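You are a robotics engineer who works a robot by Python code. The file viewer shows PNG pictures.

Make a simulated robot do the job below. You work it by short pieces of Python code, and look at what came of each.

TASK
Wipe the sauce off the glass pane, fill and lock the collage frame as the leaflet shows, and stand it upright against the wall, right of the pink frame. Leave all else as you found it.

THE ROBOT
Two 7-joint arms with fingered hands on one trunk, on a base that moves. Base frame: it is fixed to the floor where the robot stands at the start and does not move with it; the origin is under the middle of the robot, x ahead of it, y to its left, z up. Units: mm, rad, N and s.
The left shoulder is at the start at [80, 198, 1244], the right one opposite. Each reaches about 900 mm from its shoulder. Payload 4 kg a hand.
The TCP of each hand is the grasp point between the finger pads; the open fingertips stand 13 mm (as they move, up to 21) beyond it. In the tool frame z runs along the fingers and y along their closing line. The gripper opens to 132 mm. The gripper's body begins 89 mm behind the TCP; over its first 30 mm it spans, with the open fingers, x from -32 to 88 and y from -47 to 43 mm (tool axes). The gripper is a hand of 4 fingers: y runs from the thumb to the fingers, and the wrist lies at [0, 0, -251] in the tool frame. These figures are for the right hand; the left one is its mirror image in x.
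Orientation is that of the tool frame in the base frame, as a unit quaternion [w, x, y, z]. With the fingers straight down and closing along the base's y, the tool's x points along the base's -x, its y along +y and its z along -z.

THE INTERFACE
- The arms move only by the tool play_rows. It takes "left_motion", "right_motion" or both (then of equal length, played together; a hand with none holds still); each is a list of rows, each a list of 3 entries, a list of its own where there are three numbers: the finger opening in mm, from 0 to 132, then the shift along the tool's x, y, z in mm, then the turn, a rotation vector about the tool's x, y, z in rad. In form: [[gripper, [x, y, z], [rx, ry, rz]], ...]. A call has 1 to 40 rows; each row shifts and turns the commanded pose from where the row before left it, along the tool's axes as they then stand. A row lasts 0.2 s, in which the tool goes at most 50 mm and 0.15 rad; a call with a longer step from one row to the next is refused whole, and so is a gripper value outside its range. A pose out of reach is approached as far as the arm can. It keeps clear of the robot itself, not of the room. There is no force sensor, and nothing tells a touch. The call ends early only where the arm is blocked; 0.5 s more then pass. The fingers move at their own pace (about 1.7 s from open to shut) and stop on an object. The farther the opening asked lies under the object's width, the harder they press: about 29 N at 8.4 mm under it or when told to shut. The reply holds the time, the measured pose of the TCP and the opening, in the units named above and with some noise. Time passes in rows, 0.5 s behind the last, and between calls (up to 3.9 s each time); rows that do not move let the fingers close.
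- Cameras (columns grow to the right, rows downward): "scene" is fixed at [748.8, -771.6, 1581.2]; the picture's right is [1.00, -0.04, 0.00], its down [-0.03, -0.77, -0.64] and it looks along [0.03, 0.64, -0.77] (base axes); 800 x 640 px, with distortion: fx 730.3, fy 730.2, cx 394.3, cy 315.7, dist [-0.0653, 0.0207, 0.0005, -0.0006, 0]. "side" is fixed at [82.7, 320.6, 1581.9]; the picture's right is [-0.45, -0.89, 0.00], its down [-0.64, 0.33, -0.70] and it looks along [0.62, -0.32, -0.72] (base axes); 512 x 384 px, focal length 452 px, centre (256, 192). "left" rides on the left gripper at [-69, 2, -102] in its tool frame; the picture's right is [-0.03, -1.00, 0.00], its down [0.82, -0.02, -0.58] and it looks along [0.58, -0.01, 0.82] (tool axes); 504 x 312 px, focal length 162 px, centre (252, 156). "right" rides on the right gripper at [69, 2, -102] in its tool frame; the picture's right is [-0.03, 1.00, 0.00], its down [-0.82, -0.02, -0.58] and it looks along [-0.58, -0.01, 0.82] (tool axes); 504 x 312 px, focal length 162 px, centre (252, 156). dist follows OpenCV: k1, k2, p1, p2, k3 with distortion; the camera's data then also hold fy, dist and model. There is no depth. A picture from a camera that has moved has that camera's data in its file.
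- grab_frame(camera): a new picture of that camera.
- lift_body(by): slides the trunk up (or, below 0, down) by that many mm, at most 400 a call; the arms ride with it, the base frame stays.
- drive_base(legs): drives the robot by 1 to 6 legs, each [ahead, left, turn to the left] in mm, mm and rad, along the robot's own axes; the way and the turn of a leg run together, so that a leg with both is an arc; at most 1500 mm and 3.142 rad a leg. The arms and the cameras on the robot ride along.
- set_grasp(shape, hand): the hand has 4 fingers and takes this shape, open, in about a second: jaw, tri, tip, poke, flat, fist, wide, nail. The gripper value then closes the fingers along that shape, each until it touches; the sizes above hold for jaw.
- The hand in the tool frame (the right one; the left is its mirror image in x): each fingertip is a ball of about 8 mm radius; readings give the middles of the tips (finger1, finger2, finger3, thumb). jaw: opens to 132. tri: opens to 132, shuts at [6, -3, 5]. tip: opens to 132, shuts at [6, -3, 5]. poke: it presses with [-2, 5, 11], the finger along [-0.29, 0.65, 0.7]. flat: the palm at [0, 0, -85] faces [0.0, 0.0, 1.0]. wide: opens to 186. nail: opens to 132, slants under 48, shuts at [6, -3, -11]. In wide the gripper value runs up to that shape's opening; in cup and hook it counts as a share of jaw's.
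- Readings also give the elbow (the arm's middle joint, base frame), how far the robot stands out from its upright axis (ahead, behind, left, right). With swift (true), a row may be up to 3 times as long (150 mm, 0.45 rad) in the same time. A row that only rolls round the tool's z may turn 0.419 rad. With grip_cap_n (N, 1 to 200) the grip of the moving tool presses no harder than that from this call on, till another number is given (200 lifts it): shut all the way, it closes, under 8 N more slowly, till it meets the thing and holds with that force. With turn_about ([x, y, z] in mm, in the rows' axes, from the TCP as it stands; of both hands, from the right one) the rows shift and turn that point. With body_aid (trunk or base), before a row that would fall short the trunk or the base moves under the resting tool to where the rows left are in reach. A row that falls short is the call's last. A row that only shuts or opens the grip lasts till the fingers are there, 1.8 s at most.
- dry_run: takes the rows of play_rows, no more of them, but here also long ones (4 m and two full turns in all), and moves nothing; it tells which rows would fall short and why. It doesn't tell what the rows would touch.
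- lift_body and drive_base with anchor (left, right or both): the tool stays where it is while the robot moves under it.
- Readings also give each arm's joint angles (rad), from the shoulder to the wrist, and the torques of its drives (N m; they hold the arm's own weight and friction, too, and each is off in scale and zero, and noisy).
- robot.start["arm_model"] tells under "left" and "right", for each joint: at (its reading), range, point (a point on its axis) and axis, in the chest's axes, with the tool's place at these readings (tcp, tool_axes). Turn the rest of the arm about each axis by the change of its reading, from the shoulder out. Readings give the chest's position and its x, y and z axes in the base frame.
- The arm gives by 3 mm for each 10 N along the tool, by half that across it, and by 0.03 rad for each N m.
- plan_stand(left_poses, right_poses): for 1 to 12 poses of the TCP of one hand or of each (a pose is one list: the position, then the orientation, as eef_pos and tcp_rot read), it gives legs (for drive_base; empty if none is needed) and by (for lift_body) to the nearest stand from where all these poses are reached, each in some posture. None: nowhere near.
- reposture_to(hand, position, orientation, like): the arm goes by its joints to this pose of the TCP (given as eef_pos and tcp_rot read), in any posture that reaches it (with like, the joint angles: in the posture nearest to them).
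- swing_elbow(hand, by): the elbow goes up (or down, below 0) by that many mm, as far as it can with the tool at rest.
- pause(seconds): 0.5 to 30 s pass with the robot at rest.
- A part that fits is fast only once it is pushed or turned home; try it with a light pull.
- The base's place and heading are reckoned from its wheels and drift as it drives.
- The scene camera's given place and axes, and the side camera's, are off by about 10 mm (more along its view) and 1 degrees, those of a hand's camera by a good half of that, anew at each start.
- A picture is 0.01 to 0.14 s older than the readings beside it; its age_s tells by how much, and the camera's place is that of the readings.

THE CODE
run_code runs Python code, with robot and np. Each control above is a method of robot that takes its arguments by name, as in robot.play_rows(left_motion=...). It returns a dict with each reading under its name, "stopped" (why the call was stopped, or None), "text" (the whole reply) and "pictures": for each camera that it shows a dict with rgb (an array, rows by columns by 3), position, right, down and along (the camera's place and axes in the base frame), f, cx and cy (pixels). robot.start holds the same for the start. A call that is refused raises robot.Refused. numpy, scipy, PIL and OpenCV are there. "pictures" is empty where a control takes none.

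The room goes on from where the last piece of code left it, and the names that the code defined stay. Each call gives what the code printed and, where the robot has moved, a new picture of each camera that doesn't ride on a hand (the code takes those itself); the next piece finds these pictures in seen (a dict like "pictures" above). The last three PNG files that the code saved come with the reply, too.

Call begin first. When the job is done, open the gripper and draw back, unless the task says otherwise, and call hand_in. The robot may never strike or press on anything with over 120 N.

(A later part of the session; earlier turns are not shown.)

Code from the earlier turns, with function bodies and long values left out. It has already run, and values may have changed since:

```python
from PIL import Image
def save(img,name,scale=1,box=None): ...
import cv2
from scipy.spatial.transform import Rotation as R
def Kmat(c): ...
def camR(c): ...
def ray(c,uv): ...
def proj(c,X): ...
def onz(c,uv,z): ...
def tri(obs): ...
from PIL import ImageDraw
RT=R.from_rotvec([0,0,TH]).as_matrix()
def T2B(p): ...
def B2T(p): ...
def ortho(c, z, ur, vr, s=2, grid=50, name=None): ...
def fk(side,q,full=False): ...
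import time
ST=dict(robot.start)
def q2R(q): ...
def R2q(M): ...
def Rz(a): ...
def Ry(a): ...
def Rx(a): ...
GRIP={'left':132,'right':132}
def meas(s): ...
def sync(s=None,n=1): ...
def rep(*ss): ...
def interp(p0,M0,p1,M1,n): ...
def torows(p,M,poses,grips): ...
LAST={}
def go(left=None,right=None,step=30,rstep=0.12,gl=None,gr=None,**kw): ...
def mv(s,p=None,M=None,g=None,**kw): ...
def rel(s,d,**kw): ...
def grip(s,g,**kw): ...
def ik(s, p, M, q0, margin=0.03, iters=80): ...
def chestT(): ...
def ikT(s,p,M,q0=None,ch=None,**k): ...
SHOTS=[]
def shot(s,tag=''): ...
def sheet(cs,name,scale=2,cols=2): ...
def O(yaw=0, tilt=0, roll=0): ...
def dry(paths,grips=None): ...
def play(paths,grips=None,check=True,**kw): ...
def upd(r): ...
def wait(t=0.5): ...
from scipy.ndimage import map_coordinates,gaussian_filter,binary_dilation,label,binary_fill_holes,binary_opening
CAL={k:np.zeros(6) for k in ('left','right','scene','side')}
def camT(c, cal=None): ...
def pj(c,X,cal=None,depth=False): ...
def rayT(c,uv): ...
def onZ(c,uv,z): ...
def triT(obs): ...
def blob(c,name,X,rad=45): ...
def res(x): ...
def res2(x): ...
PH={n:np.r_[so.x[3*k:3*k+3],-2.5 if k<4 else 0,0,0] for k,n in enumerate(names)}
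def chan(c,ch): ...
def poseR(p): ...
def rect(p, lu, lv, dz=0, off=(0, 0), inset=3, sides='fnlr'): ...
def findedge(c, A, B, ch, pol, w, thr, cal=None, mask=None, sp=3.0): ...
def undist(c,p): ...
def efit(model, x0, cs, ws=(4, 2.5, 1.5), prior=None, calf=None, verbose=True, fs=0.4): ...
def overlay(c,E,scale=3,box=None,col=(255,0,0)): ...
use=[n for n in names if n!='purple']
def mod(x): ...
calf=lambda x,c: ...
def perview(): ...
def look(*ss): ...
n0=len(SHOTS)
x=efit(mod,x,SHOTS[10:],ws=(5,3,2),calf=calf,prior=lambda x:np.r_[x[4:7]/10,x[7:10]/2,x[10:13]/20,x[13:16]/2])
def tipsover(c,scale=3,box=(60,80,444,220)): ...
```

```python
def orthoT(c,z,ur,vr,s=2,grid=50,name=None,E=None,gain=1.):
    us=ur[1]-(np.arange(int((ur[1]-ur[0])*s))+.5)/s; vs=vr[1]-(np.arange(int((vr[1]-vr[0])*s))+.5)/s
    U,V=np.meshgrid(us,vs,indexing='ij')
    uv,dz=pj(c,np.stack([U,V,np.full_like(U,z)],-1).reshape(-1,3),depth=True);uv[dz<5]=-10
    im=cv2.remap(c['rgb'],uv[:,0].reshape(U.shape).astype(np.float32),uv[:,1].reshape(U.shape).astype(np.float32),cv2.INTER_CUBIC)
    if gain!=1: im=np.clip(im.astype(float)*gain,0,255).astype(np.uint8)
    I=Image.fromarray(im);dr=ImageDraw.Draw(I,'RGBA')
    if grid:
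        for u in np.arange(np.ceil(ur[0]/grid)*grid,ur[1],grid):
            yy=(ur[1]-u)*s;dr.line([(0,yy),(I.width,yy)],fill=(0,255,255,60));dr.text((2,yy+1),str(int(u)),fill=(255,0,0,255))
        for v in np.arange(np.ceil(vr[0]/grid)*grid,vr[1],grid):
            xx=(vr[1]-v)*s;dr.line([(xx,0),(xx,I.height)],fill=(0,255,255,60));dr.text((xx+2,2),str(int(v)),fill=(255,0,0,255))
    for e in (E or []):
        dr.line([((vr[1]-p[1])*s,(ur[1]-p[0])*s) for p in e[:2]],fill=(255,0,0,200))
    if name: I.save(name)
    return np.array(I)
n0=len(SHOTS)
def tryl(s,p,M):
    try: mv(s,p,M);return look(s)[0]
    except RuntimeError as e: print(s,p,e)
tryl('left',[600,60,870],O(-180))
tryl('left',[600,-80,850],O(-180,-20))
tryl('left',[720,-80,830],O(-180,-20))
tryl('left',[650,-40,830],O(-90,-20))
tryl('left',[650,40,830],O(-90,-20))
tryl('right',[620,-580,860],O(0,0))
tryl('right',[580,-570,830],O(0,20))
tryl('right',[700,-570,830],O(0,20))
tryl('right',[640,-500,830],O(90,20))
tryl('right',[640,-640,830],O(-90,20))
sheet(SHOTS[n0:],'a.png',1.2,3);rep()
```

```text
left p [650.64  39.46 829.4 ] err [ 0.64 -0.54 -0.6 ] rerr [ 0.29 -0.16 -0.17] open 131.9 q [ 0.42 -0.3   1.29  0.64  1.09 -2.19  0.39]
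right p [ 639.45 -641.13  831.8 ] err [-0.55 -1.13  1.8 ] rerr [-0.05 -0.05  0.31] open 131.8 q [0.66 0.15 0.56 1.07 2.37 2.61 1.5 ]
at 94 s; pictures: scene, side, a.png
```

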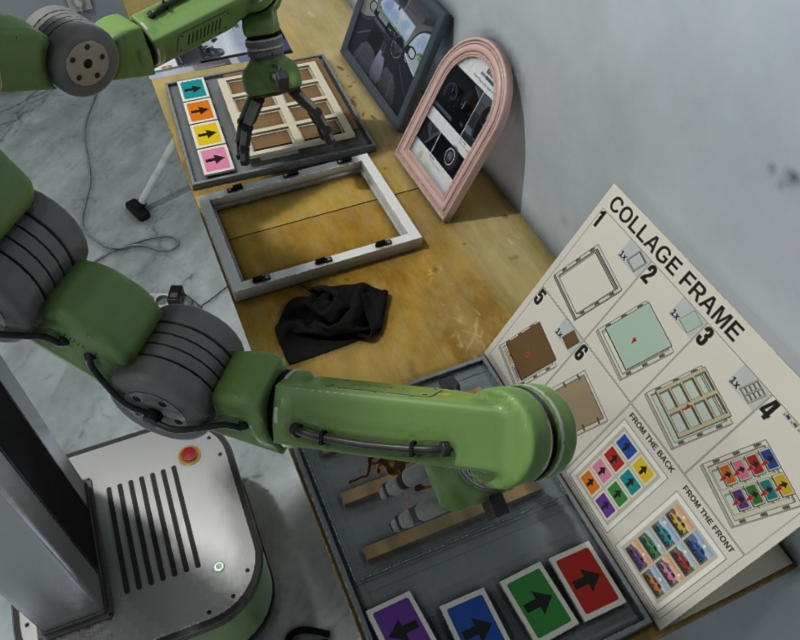

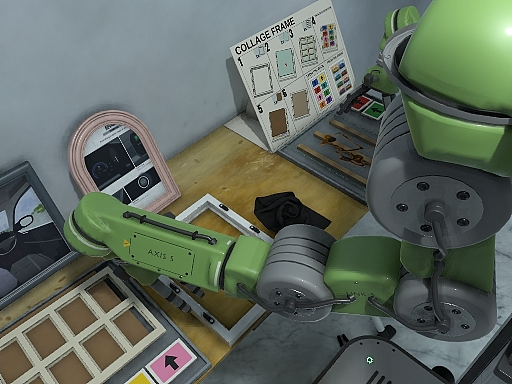

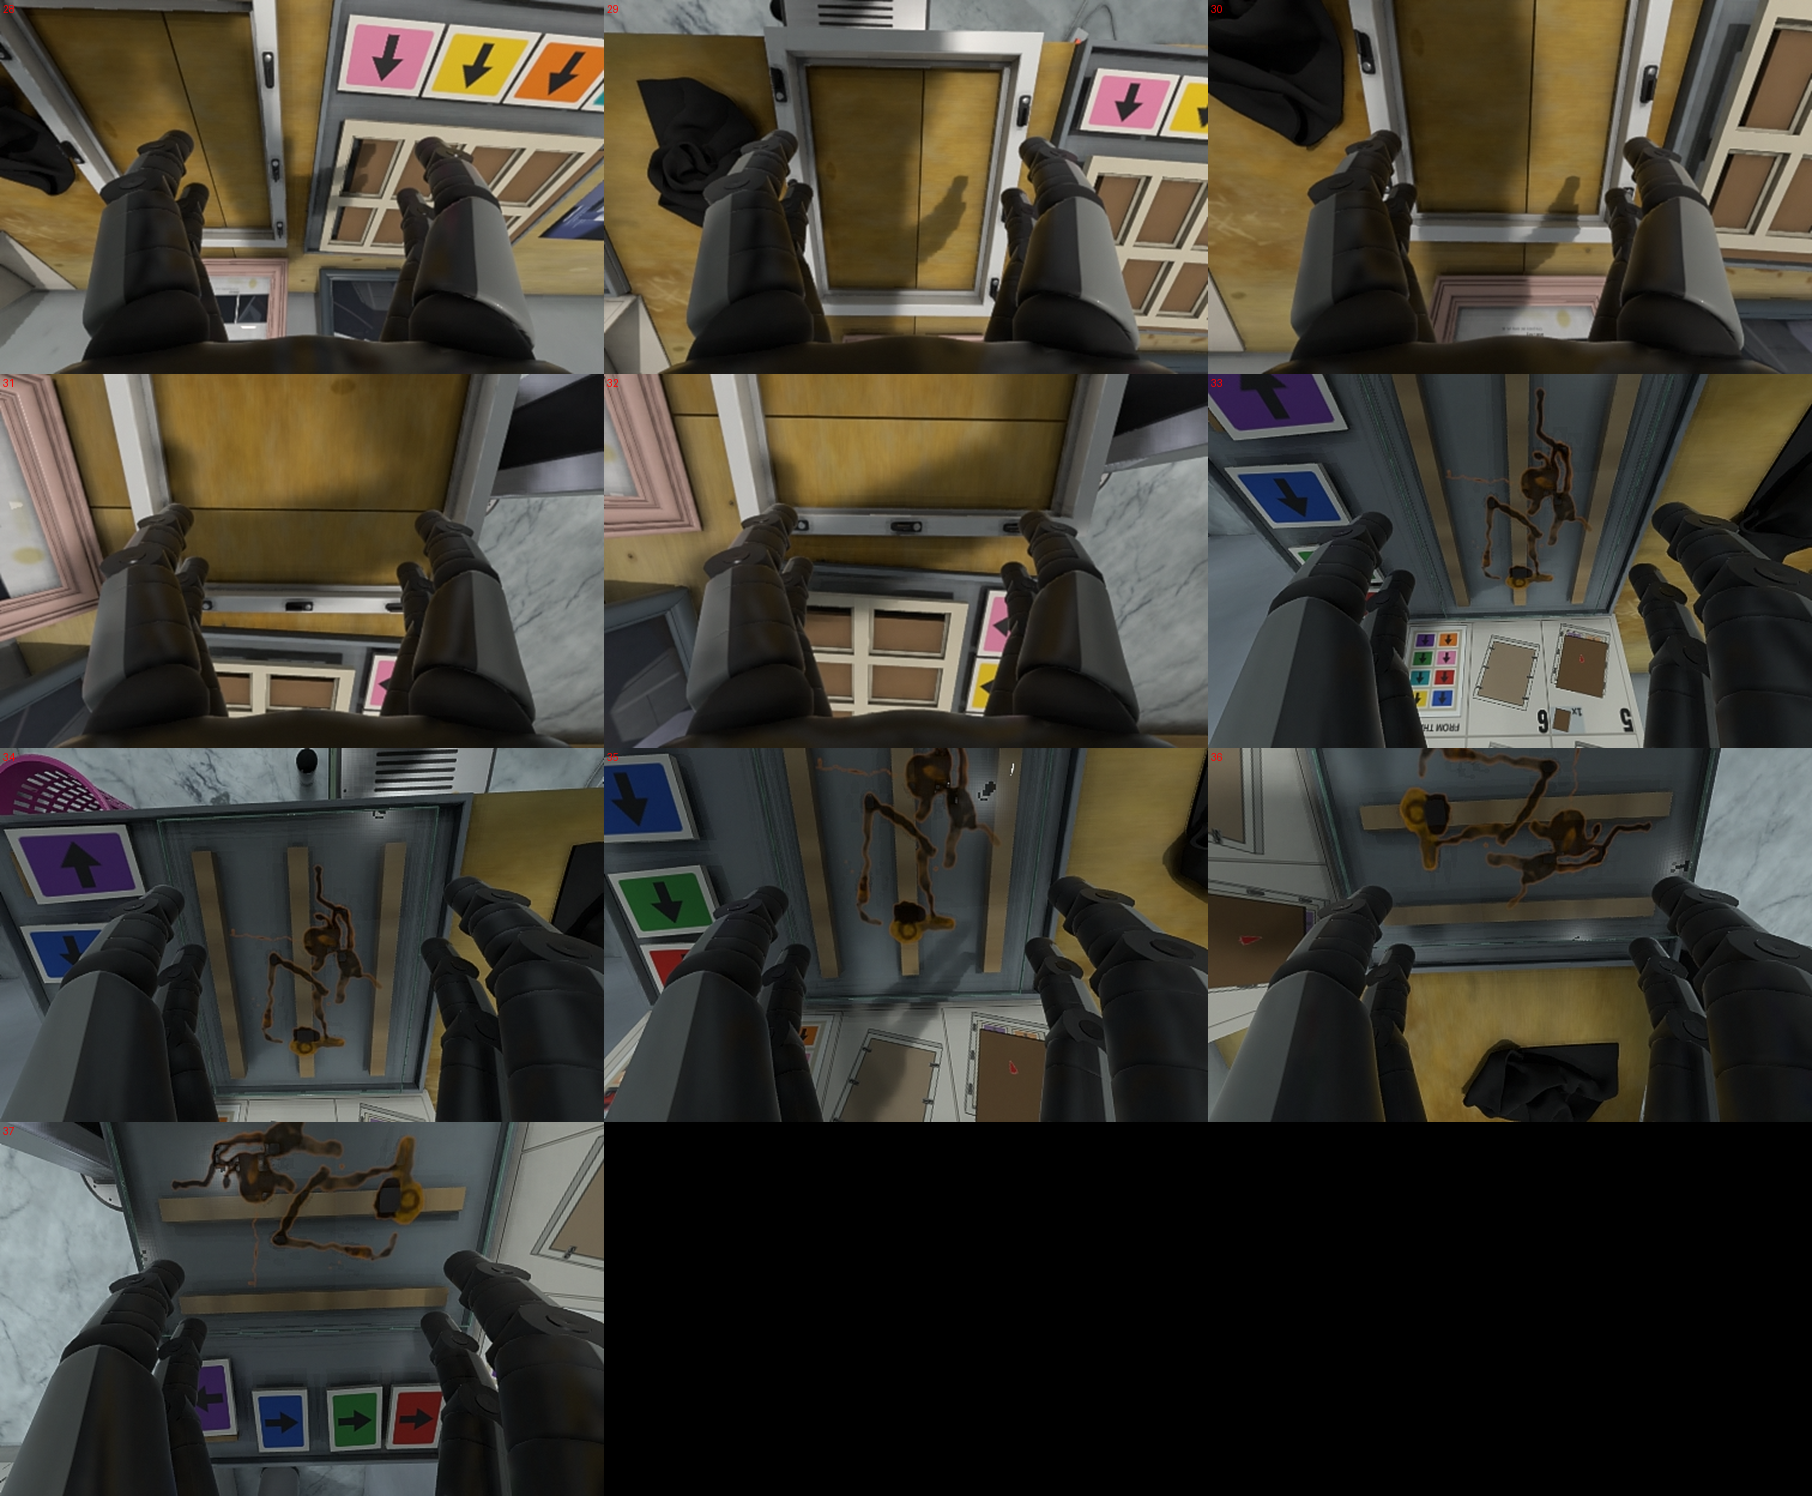

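```python
sheet([orthoT(SHOTS[i],768,(470,830),(-230,70),2.5,20) for i in (29,30)],'a.png',1)
sheet([orthoT(SHOTS[i],765,(470,830),(-720,-420),2.5,20,gain=1.8) for i in (34,35)],'b.png',1)
sheet([orthoT(SHOTS[i],775,(480,860),(60,440),2.2,20) for i in (24,18)],'c.png',1)
```

```text
at 94 s; pictures: a.png, b.png, c.png
```

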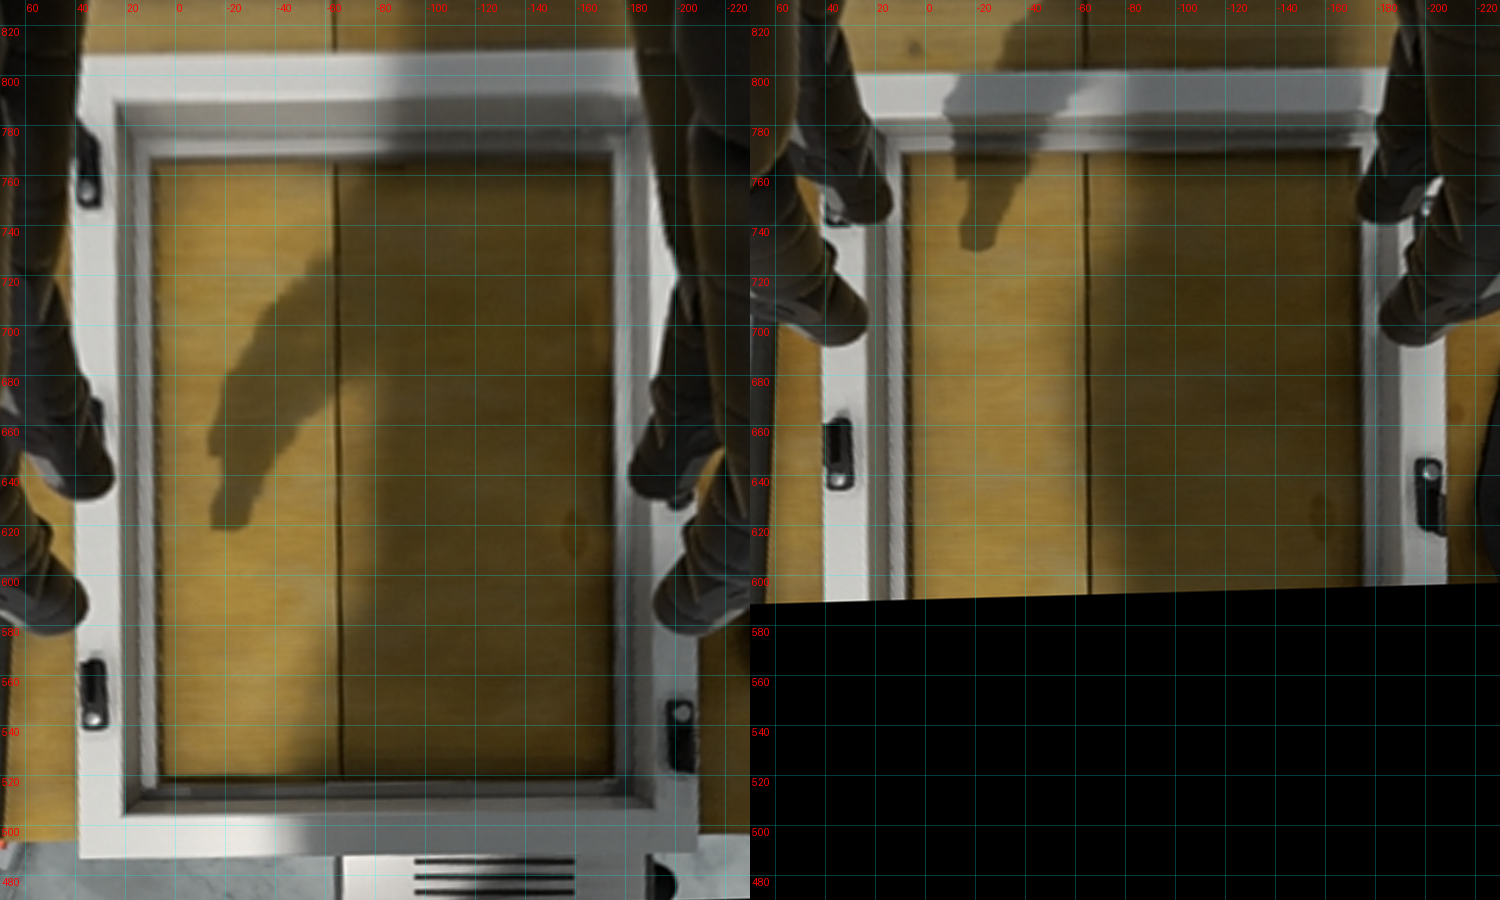

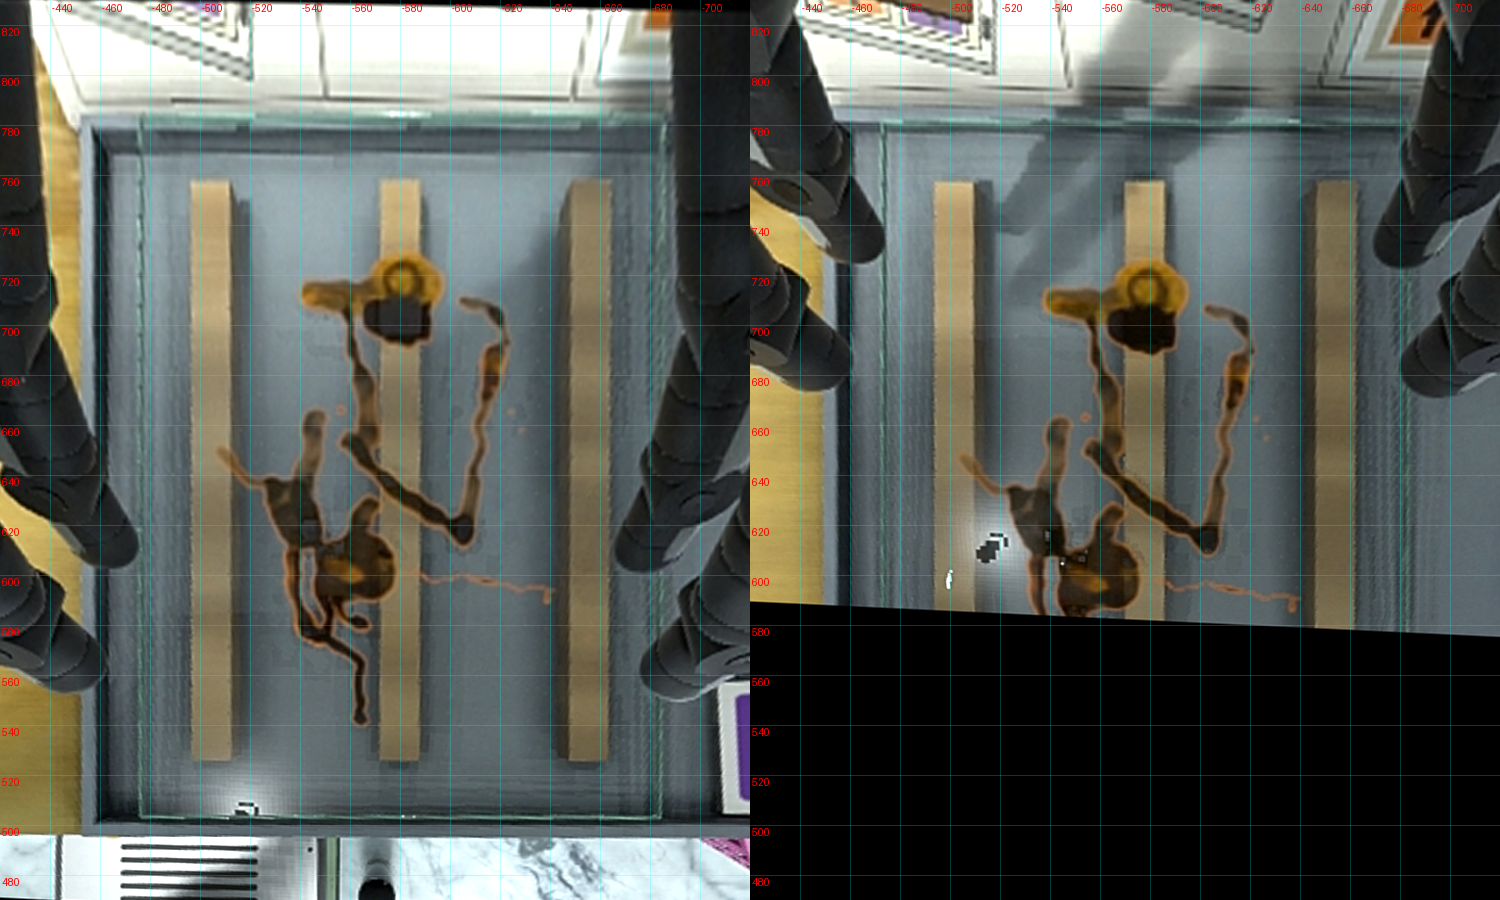

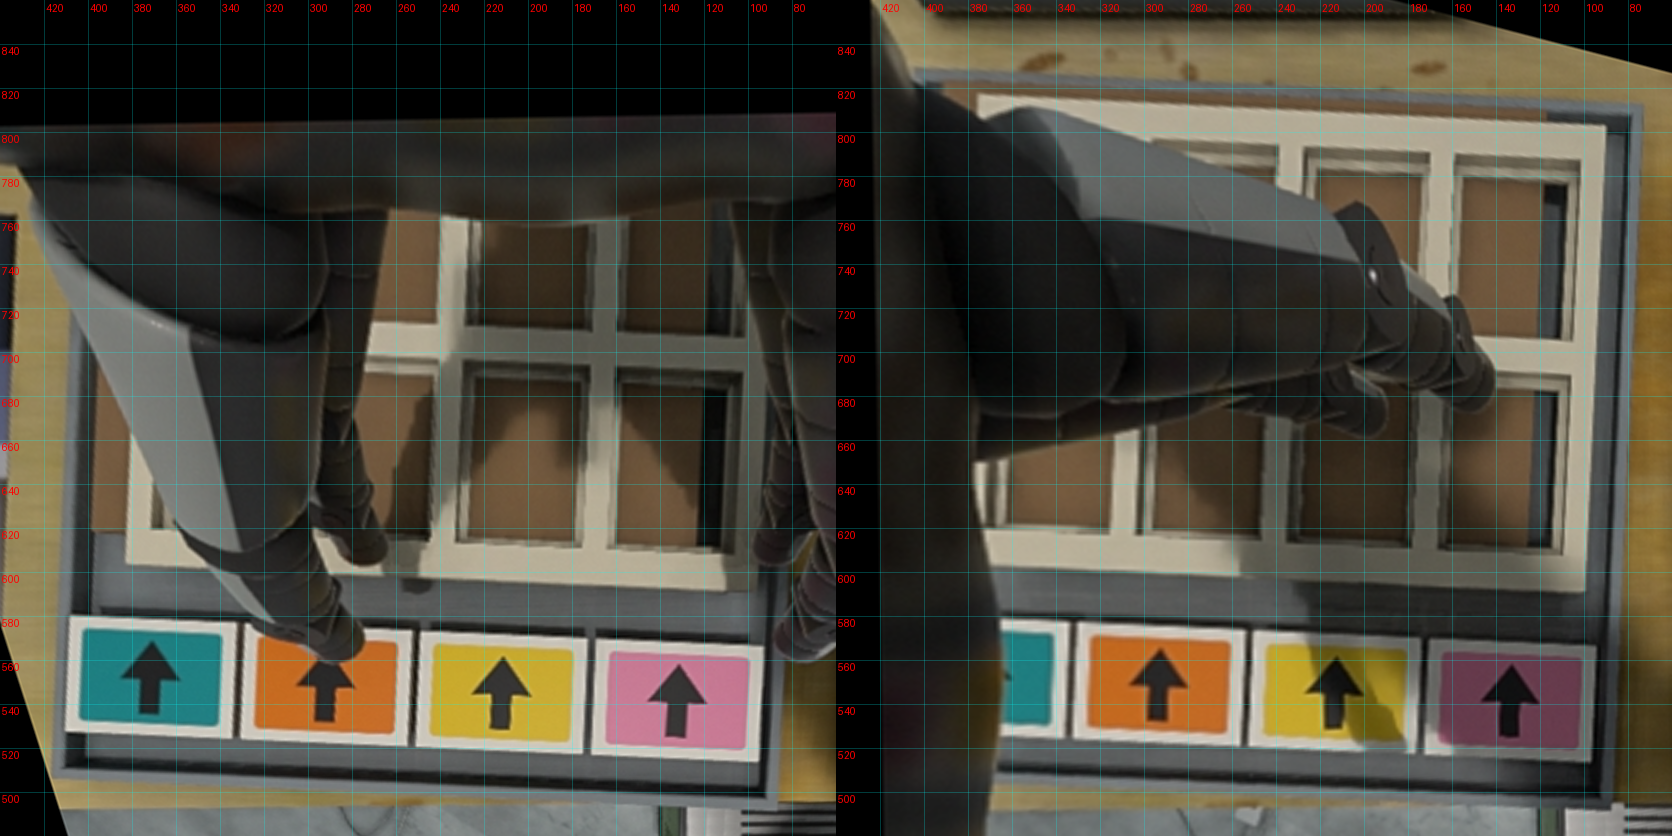

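```python
LS=[c for c in SHOTS[10:] if c['side']=='left'];RS=[c for c in SHOTS[10:] if c['side']=='right']
def fmod(x):
    return [(a,b,'b',-1,15) for a,b in rect(x[:4],x[4],x[5])]+[(a,b,'b',1,10) for a,b in rect(x[:4],x[6],x[7])]
def away(c,A,B): # the wall under this edge is hidden (camera on the inner side)
    C=camT(c)[0];d=B-A;n=np.array([d[1],-d[0],0]);return (C-A)@n<0
def facing(c,A,B): return not away(c,A,B)
def fmod(x):
    return [(a,b,'b',-1,15,away) for a,b in rect(x[:4],x[4],x[5])]+[(a,b,'b',1,8) for a,b in rect(x[:4],x[6],x[7])]
xf=efit(fmod,[645,-84,774,0.3,312,241,276,206],[SHOTS[i] for i in (28,29,30,31,32,12,16,18,24,10)],ws=(4,2.5,1.5));print('frame',xf);perview()
# plane sweep helper
def sweep(cs,ur,vr,zs,s=1.5):
    out=[]
    for z in zs:
        I=[orthoT(c,z,ur,vr,s,0).astype(float) for c in cs];I=[(i[...,0]-i[...,2]) for i in I];I=[i-gaussian_filter(i,4) for i in I];I=[i/np.linalg.norm(i) for i in I]
        out.append(np.mean([(I[a]*I[b]).sum() for a in range(len(I)) for b in range(a)]))
    return zs[int(np.argmax(out))],round(max(out),2)
print('sauce z',sweep([SHOTS[i] for i in (33,34,35,37)],(610,720),(-625,-540),np.arange(755,780,0.5)))
print('sauce z',sweep([SHOTS[i] for i in (34,36,37,19)],(560,720),(-600,-540),np.arange(755,780,0.5)))
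print('table z',sweep([SHOTS[i] for i in (29,30,31,32)],(610,740),(-90,-30),np.arange(730,760,0.5)))
sheet([overlay(SHOTS[i],fmod(xf),3) for i in (29,32)],'a.png',1,1)
```

```text
w 4 n 2112 med 0.44
w 2.5 n 2098 med 0.43
w 1.5 n 1780 med 0.33
frame [643.61 -83.57 774.41   0.73 309.88 240.93 275.08 205.87]
{28: (211, 0.4), 29: (279, 0.32), 30: (333, 0.28), 31: (260, 0.69), 32: (351, 0.24), 12: (124, 0.4), 16: (33, 0.62), 24: (94, 0.27), 10: (95, 0.53)}
sauce z (np.float64(772.0), np.float64(0.42))
sauce z (np.float64(771.0), np.float64(0.38))
table z (np.float64(750.5), np.float64(0.55))
at 94 s; pictures: a.png
```

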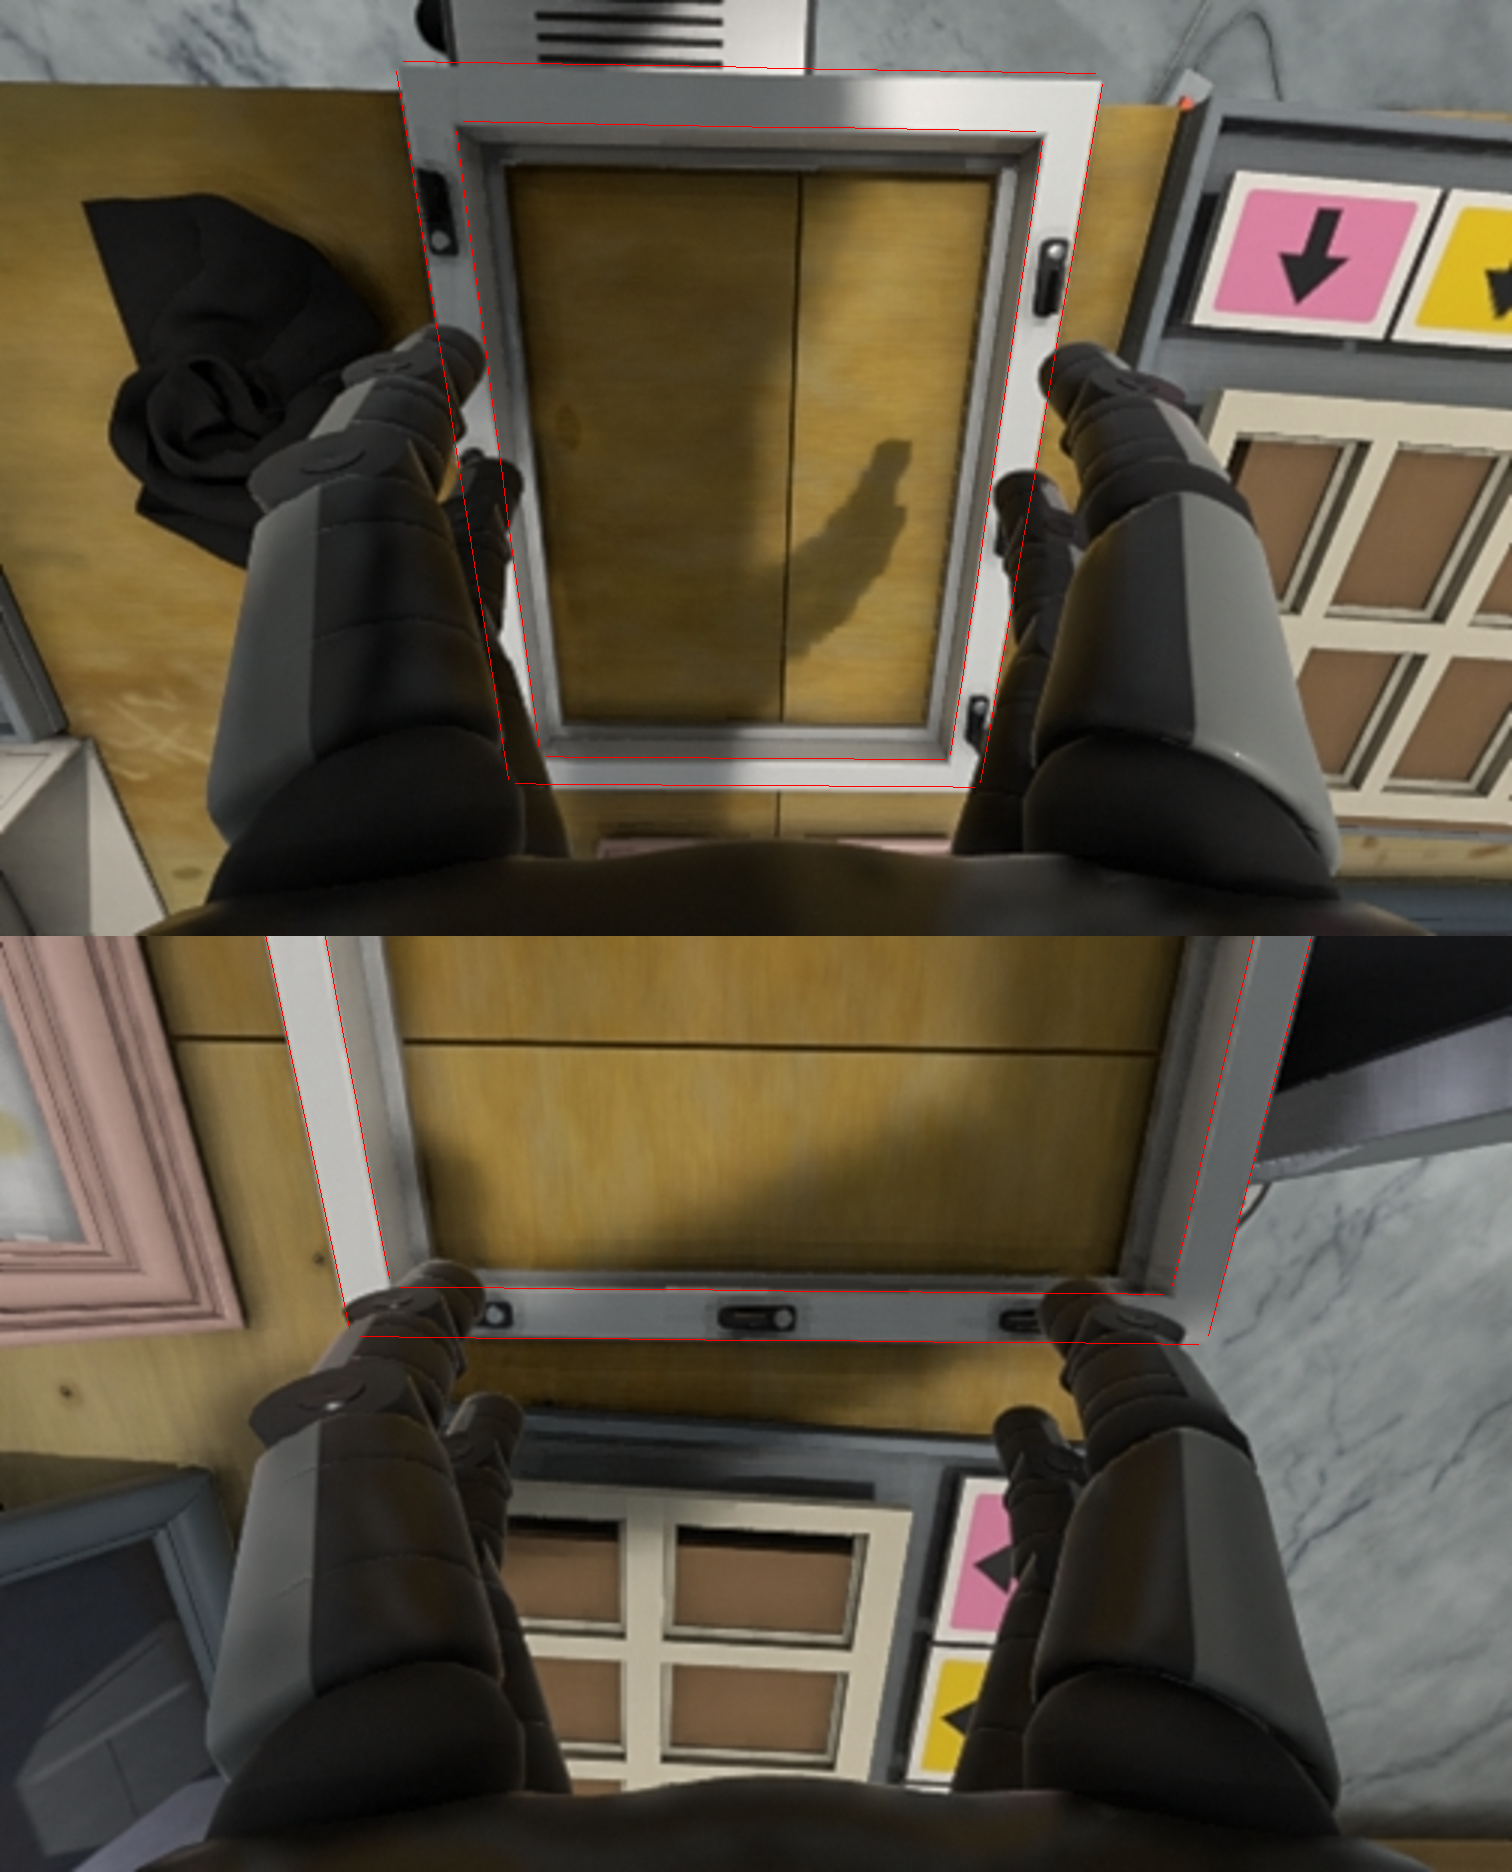

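```python
def camT(c,cal=None):
    cal=(CAL[c['side']]+c.get('dv',0)) if cal is None else cal
    if '_R' not in c: c['_R']=camR(c)@RT;c['_C']=B2T(c['position'])
    return c['_C']+c['_R'].T@cal[:3],R.from_rotvec(cal[3:6]/100).as_matrix()@c['_R']
def bfit(model,x0,cs,ws=(4,2.5,1.5),prior=None,fitcal=False,pv=(0.8,0.4),verbose=True,fs=0.4,wprior=1.0):
    # joint fit; per-view corrections c['dv'] with prior sigmas pv (mm, 0.01 rad); pv=None keeps views fixed
    x=np.array(x0,float);nx=len(x);nv=len(cs)
    for c in cs: camT(c)
    R0_=np.array([c['_R'] for c in cs]);C0_=np.array([c['_C'] for c in cs]);F=np.array([c['f'] for c in cs])
    isl=np.array([c['side']=='left' for c in cs]);hand=np.array([c['side'] in GRIP for c in cs])
    for w in ws:
        E=model(x);obs=[]
        for j,c in enumerate(cs):
            for k,e in enumerate(E):
                if len(e)>5 and not e[5](c,e[0],e[1]): continue
                p=findedge(c,e[0],e[1],e[2],e[3],w,e[4])
                if p is not None: obs.append((c,k,np.c_[undist(c,p),np.ones(len(p))],j))
        Pn=np.concatenate([o[2] for o in obs]);oi=np.concatenate([[i]*len(o[2]) for i,o in enumerate(obs)]);ok_=np.array([o[1] for o in obs]);oj=np.array([o[3] for o in obs])
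        base=np.array([CAL[c['side']] for c in cs]);dv0=np.array([c.get('dv',np.zeros(6)) for c in cs])
        sig=np.array([np.repeat(pv,3) if h else np.repeat([30,3.],3) for h in hand]) if pv else None
        z0=np.r_[x,dv0.ravel() if pv else [],np.zeros(12) if fitcal else []]
        cache={}
        def parts(z):
            key=z[:nx].tobytes()
            if key not in cache:
                if len(cache)>400: cache.clear()
                E=model(z[:nx]);cache[key]=(np.array([e[0] for e in E]),np.array([e[1] for e in E]))
            A,B=cache[key];dv=z[nx:nx+6*nv].reshape(nv,6) if pv else dv0;cal=base+dv
            if fitcal: cal=cal+np.where(isl[:,None],z[-12:-6],z[-6:])*hand[:,None]
            C=C0_+np.einsum('nji,nj->ni',R0_,cal[:,:3]);Rc=R.from_rotvec(cal[:,3:]/100).as_matrix()@R0_
            a=np.einsum('nij,nj->ni',Rc[oj],A[ok_]-C[oj]);b=np.einsum('nij,nj->ni',Rc[oj],B[ok_]-C[oj])
            l=np.cross(a,b);l*=(F[oj]/np.hypot(l[:,0],l[:,1]))[:,None]
            r=(Pn*l[oi]).sum(1);pr=[]
            if pv: pr.append((dv/sig).ravel()*wprior)
            if prior: pr.append(np.atleast_1d(prior(z[:nx])))
            if fitcal: pr.append(z[-12:]/np.repeat([10,2,10,2],3))
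            return r,(np.concatenate(pr) if pr else np.zeros(0))
        z=z0.copy()
        for it in range(8):
            r,pr=parts(z);wt=1/np.sqrt(1+(r/fs)**2);f0=np.r_[r*wt,pr];J=np.zeros((len(f0),len(z)))
            for i in range(len(z)):
                zz=z.copy();zz[i]+=1e-3;r1,p1=parts(zz);J[:,i]=(np.r_[r1*wt,p1]-f0)/1e-3
            H=J.T@J+1e-4*np.eye(len(z));dz=-np.linalg.solve(H,J.T@f0);z+=dz
            if np.abs(dz).max()<0.01: break
        x=z[:nx]
        if pv:
            for j,c in enumerate(cs): c['dv']=z[nx+6*j:nx+6*j+6].copy()
        if fitcal: CAL['left']=CAL['left']+z[-12:-6];CAL['right']=CAL['right']+z[-6:]
        r,_=parts(z)
        if verbose: print('w',w,'n',len(r),'med',np.median(np.abs(r)).round(2))
    LAST['obs']=[o[:3] for o in obs];LAST['so']=type('o',(),{'fun':r});LAST['sd']=np.sqrt(np.diag(np.linalg.inv(H)))[:nx]
    return x
def matmod(x,thr=10):
    # x: u,v,z,yaw, length, width, pocket l (along length), pocket w, pitch l, pitch w ; length along local u
    E=[(a,b,'g',-1,thr,away) for a,b in rect(x[:4],x[4],x[5])]
    for i in range(4):
        for j in range(2):
            E+=[(a,b,'g',1,thr) for a,b in rect(x[:4],x[6],x[7],off=((i-1.5)*x[8],(j-.5)*x[9]))]
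    return E
xm=np.array([703,240,781,87.4,273,204,54,78,65,93.])
sheet([overlay(SHOTS[i],matmod(xm),3) for i in (18,24)],'a.png',1,1)
```

```text
at 94 s; pictures: a.png
```

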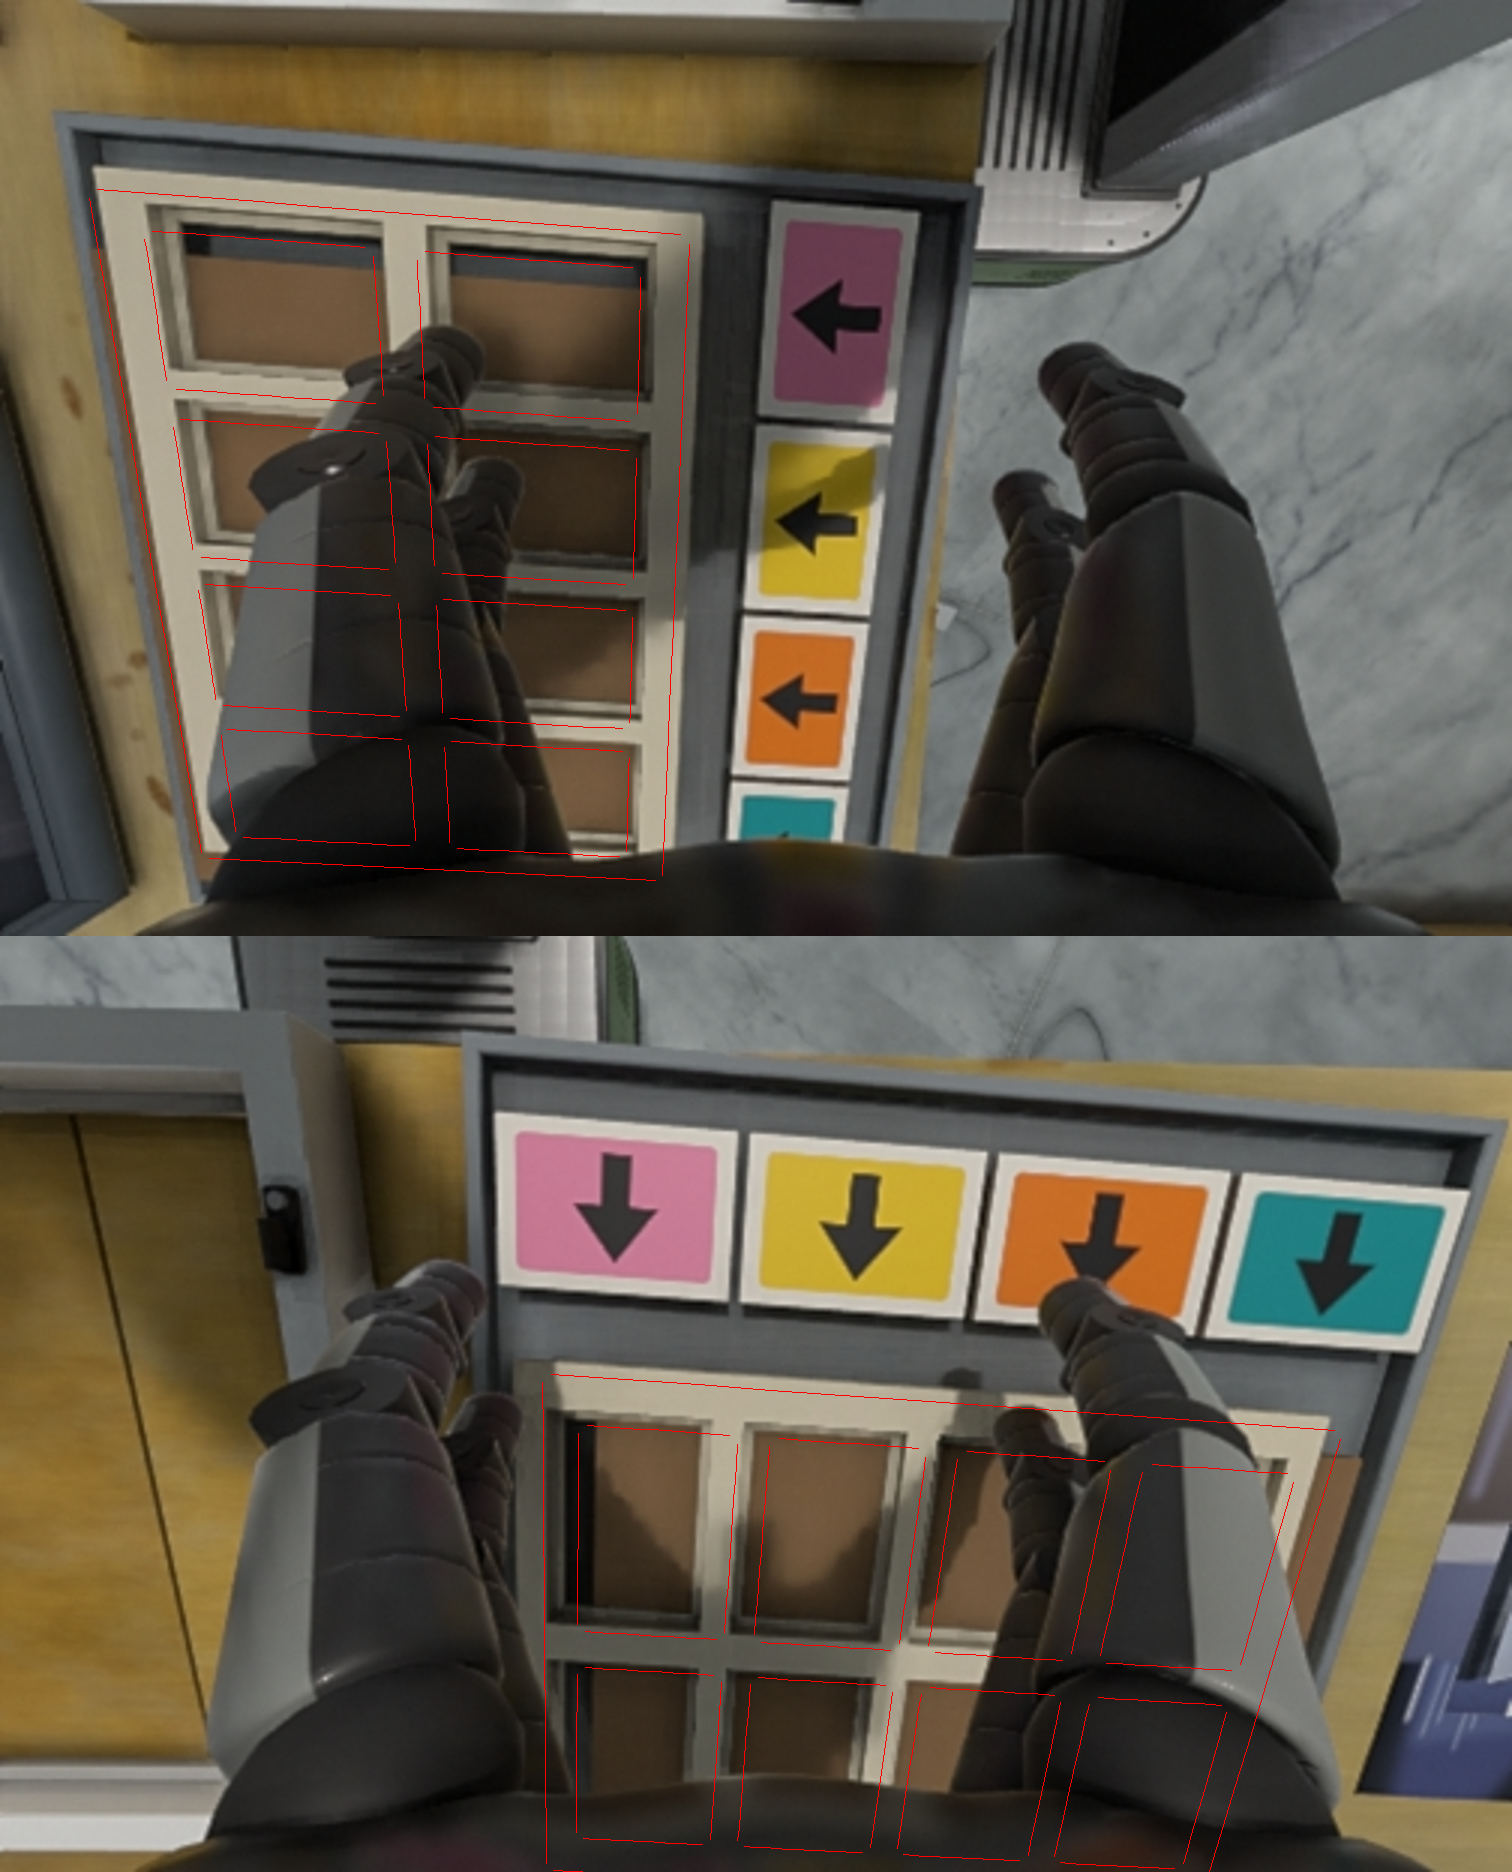

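```python
print(triT([(SHOTS[18],(704/3,214/3)),(SHOTS[24],(528/3,(1360-936)/3)),(SHOTS[32],(912/3,(1513-936)/3))]))
xm=np.array([698,233.5,781,87.4,273,204,54.5,78,65,93.])
xm=bfit(matmod,xm,[SHOTS[i] for i in (10,12,14,16,18,20,22,24,32)],ws=(3,2,1.5),pv=None);print(xm)
def allmod(x):
    E=[]
    for k,n in enumerate(use):
        E+=[(a,b,'min',1,8) for a,b in rect(x[4+4*k:8+4*k],x[0],x[1],inset=5)]
        E+=[(a,b,'min',-1,12,away) for a,b in rect(x[4+4*k:8+4*k],x[2],x[3],inset=3)]
    return E+fmod(x[32:40])+matmod(x[40:50])
xa=np.r_[43.5,65.7,52,75,np.concatenate([PH[n][:4] for n in use]),xf,xm]
t=time.time()
xa=bfit(allmod,xa,SHOTS[10:],ws=(2.5,1.5,1.2),fitcal=True);print(time.time()-t)
print(xa[:4]);print(xa[4:32].reshape(-1,4));print('frame',xa[32:40]);print('mat',xa[40:]);print(CAL)
for c in SHOTS[10:]: print(c['id'],c['side'],c['dv'])
perview()
```

```text
(array([589.84, 102.56, 780.46]), [1.0, 1.7, 0.8])
w 3 n 4149 med 0.38
w 2 n 4299 med 0.39
w 1.5 n 4207 med 0.35
[698.2  232.34 783.    87.36 270.83 203.18  55.17  79.11  65.94  93.82]
w 2.5 n 16590 med 0.1
w 1.5 n 17433 med 0.1
w 1.2 n 17288 med 0.1
23.497756481170654
[43.32 65.62 54.18 78.17]
[[ 540.41  131.61  769.78   -2.6 ]
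 [ 544.15  213.59  769.76   -2.61]
 [ 547.88  295.66  769.65   -2.59]
 [ 551.59  377.87  769.53   -2.57]
 [ 747.19 -779.29  768.48    0.56]
 [ 684.43 -780.18  768.45    3.59]
 [ 609.21 -780.67  768.4     0.62]]
frame [643.25 -83.18 773.56   0.56 310.71 240.91 275.51 205.7 ]
mat [698.14 232.53 781.82  87.35 274.4  204.03  55.36  79.29  66.03  94.01]
{'left': array([-1.02,  3.83,  1.16,  0.06,  0.14,  0.11]), 'right': array([-6.54, -1.33, 20.04,  0.38, -0.49, -0.62]), 'scene': array([0., 0., 0., 0., 0., 0.]), 'side': array([0., 0., 0., 0., 0., 0.])}
10 left [-0.2  -0.2   0.28 -0.1   0.04 -0.02]
11 right [ 0.62  0.12 -0.52  0.01 -0.2  -0.13]
12 left [-0.39  0.42 -0.27  0.08  0.02  0.02]
13 right [-0.02 -0.13  0.08 -0.03  0.1  -0.07]
14 left [-0.   -0.31 -0.11  0.06  0.04 -0.09]
15 right [-0.3  -0.01 -0.19  0.02  0.07 -0.02]
16 left [-0.31  0.54 -0.6   0.16 -0.02 -0.06]
17 right [-0.13  0.37  0.72  0.23  0.14  0.02]
18 left [ 0.12 -0.54 -0.78 -0.13 -0.05 -0.01]
19 right [-0.57 -0.42  0.45 -0.23  0.13 -0.02]
20 left [ 0.35 -0.35 -0.22  0.23 -0.12 -0.14]
21 right [-0.56 -0.46 -0.93 -0.16 -0.   -0.15]
22 left [ 0.53  0.03  0.36 -0.14 -0.12  0.  ]
23 right [-0.1   0.38  0.4  -0.02 -0.02  0.07]
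24 left [ 0.44  0.32  0.31 -0.14 -0.   -0.1 ]
25 right [-0.24 -0.08 -0.56 -0.05  0.11  0.04]
26 left [-1.09 -0.01  0.07  0.05  0.03  0.1 ]
27 right [ 0.42 -0.14  0.55  0.08 -0.25  0.03]
28 left [ 0.19  0.43 -0.34  0.06 -0.    0.07]
29 left [ 0.17 -0.85 -0.12 -0.33 -0.16  0.07]
30 left [ 0.24  0.25  0.22  0.19  0.01 -0.01]
31 left [-0.24 -0.17  0.87 -0.09  0.21  0.06]
32 left [0.2  0.45 0.31 0.11 0.13 0.1 ]
33 right [ 0.67 -0.12  0.11  0.   -0.18  0.02]
34 right [-0.08  0.17 -0.14  0.04  0.14  0.12]
35 right [ 0.04 -0.13  0.05 -0.14  0.05 -0.01]
36 right [0. 0. 0. 0. 0. 0.]
37 right [ 0.25  0.47 -0.02  0.24 -0.07  0.09]
{10: (1276, 0.1), 11: (475, 0.1), 12: (978, 0.14), 13: (393, 0.06), 14: (969, 0.11), 15: (493, 0.08), 16: (949, 0.09), 17: (328, 0.09), 18: (1067, 0.11), 19: (463, 0.1), 20: (1026, 0.09), 21: (268, 0.1), 22: (894, 0.12), 23: (415, 0.1), 24: (1118, 0.09), 25: (534, 0.09), 26: (1025, 0.11), 27: (366, 0.09), 28: (994, 0.12), 29: (861, 0.14), 30: (584, 0.14), 31: (448, 0.1), 32: (642, 0.1), 33: (130, 0.08), 34: (61, 0.1), 35: (267, 0.1), 37: (264, 0.08)}
at 94 s; pictures: none, as the robot has not moved
```

```python
for k,n in enumerate(use): PH[n]=xa[4+4*k:8+4*k].copy()
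FR=xa[32:40].copy();MAT=xa[40:50].copy()
def crop(c,box,scale,gamma=1.):
    im=Image.fromarray(c['rgb']).crop(box);im=im.resize((int(im.width*scale),int(im.height*scale)),Image.BICUBIC)
    return np.array(im.point(lambda v:255*(v/255)**gamma))
fv=[SHOTS[i] for i in (28,29,30,31,32,24,12,10)]
lip=lambda x:[(a,b,'b',1,10,facing) for a,b in rect([FR[0],FR[1],x[0],FR[3]],x[1],x[2])]
lip=lambda x:[(a,b,'b',1,10) for a,b in rect([FR[0],FR[1],x[0],FR[3]],x[1],x[2])]
print('lip',bfit(lip,[754,263,193],fv,pv=None,ws=(3,2,1.5)),LAST['sd'])
bot=lambda x:[(a,b,'b',-1,8,facing) for a,b in rect([FR[0],FR[1],x[0],FR[3]],FR[4],FR[5])]
print('bottom',bfit(bot,[750],LS,pv=None,ws=(3,2,1.5)),LAST['sd'])
gv=[SHOTS[i] for i in (33,34,35,36,37,19,25,15,13,17,11)]
sl=lambda x:sum([[(a,b,'rb',-1,8,away) for a,b in rect(x[:4],x[4],x[5],off=(0,k*x[6]))] for k in (-1,0,1)],[])
xs=bfit(sl,[639,-579,768,0.5,225,16,74],gv,ws=(4,2.5,1.5));print('slats',xs,LAST['sd'])
sheet([crop(SHOTS[34],(0,20,504,180),3.4,0.6),crop(SHOTS[9],(150,0,504,140),4.8,0.6),crop(SHOTS[26],(50,0,504,190),3.7,0.8)],'a.png',1,1)
```

```text
w 3 n 1288 med 0.23
w 2 n 1203 med 0.19
w 1.5 n 1148 med 0.17
lip [757.52 262.49 193.6 ] [0.12 0.15 0.15]
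w 3 n 257 med 0.31
w 2 n 311 med 0.32
w 1.5 n 261 med 0.24
bottom [753.29] [0.11]
w 4 n 2363 med 0.06
w 2.5 n 2383 med 0.06
w 1.5 n 2388 med 0.06
slats [ 641.46 -578.69  767.11    0.6   230.05   16.     74.94] [0.39 0.41 0.6  0.08 0.78 0.14 0.22]
at 94 s; pictures: none, as the robot has not moved
```

```python
sheet([crop(SHOTS[34],(0,20,504,180),3.4,0.6),crop(SHOTS[9],(150,0,504,140),4.8,0.6),crop(SHOTS[26],(50,0,504,190),3.7,0.8)],'e.png',1,1)
sheet([orthoT(SHOTS[i],769,(480,810),(-710,-440),2.6,10,gain=1.8) for i in (34,19)],'f.png',1)
```

```text
at 94 s; pictures: f.png
```

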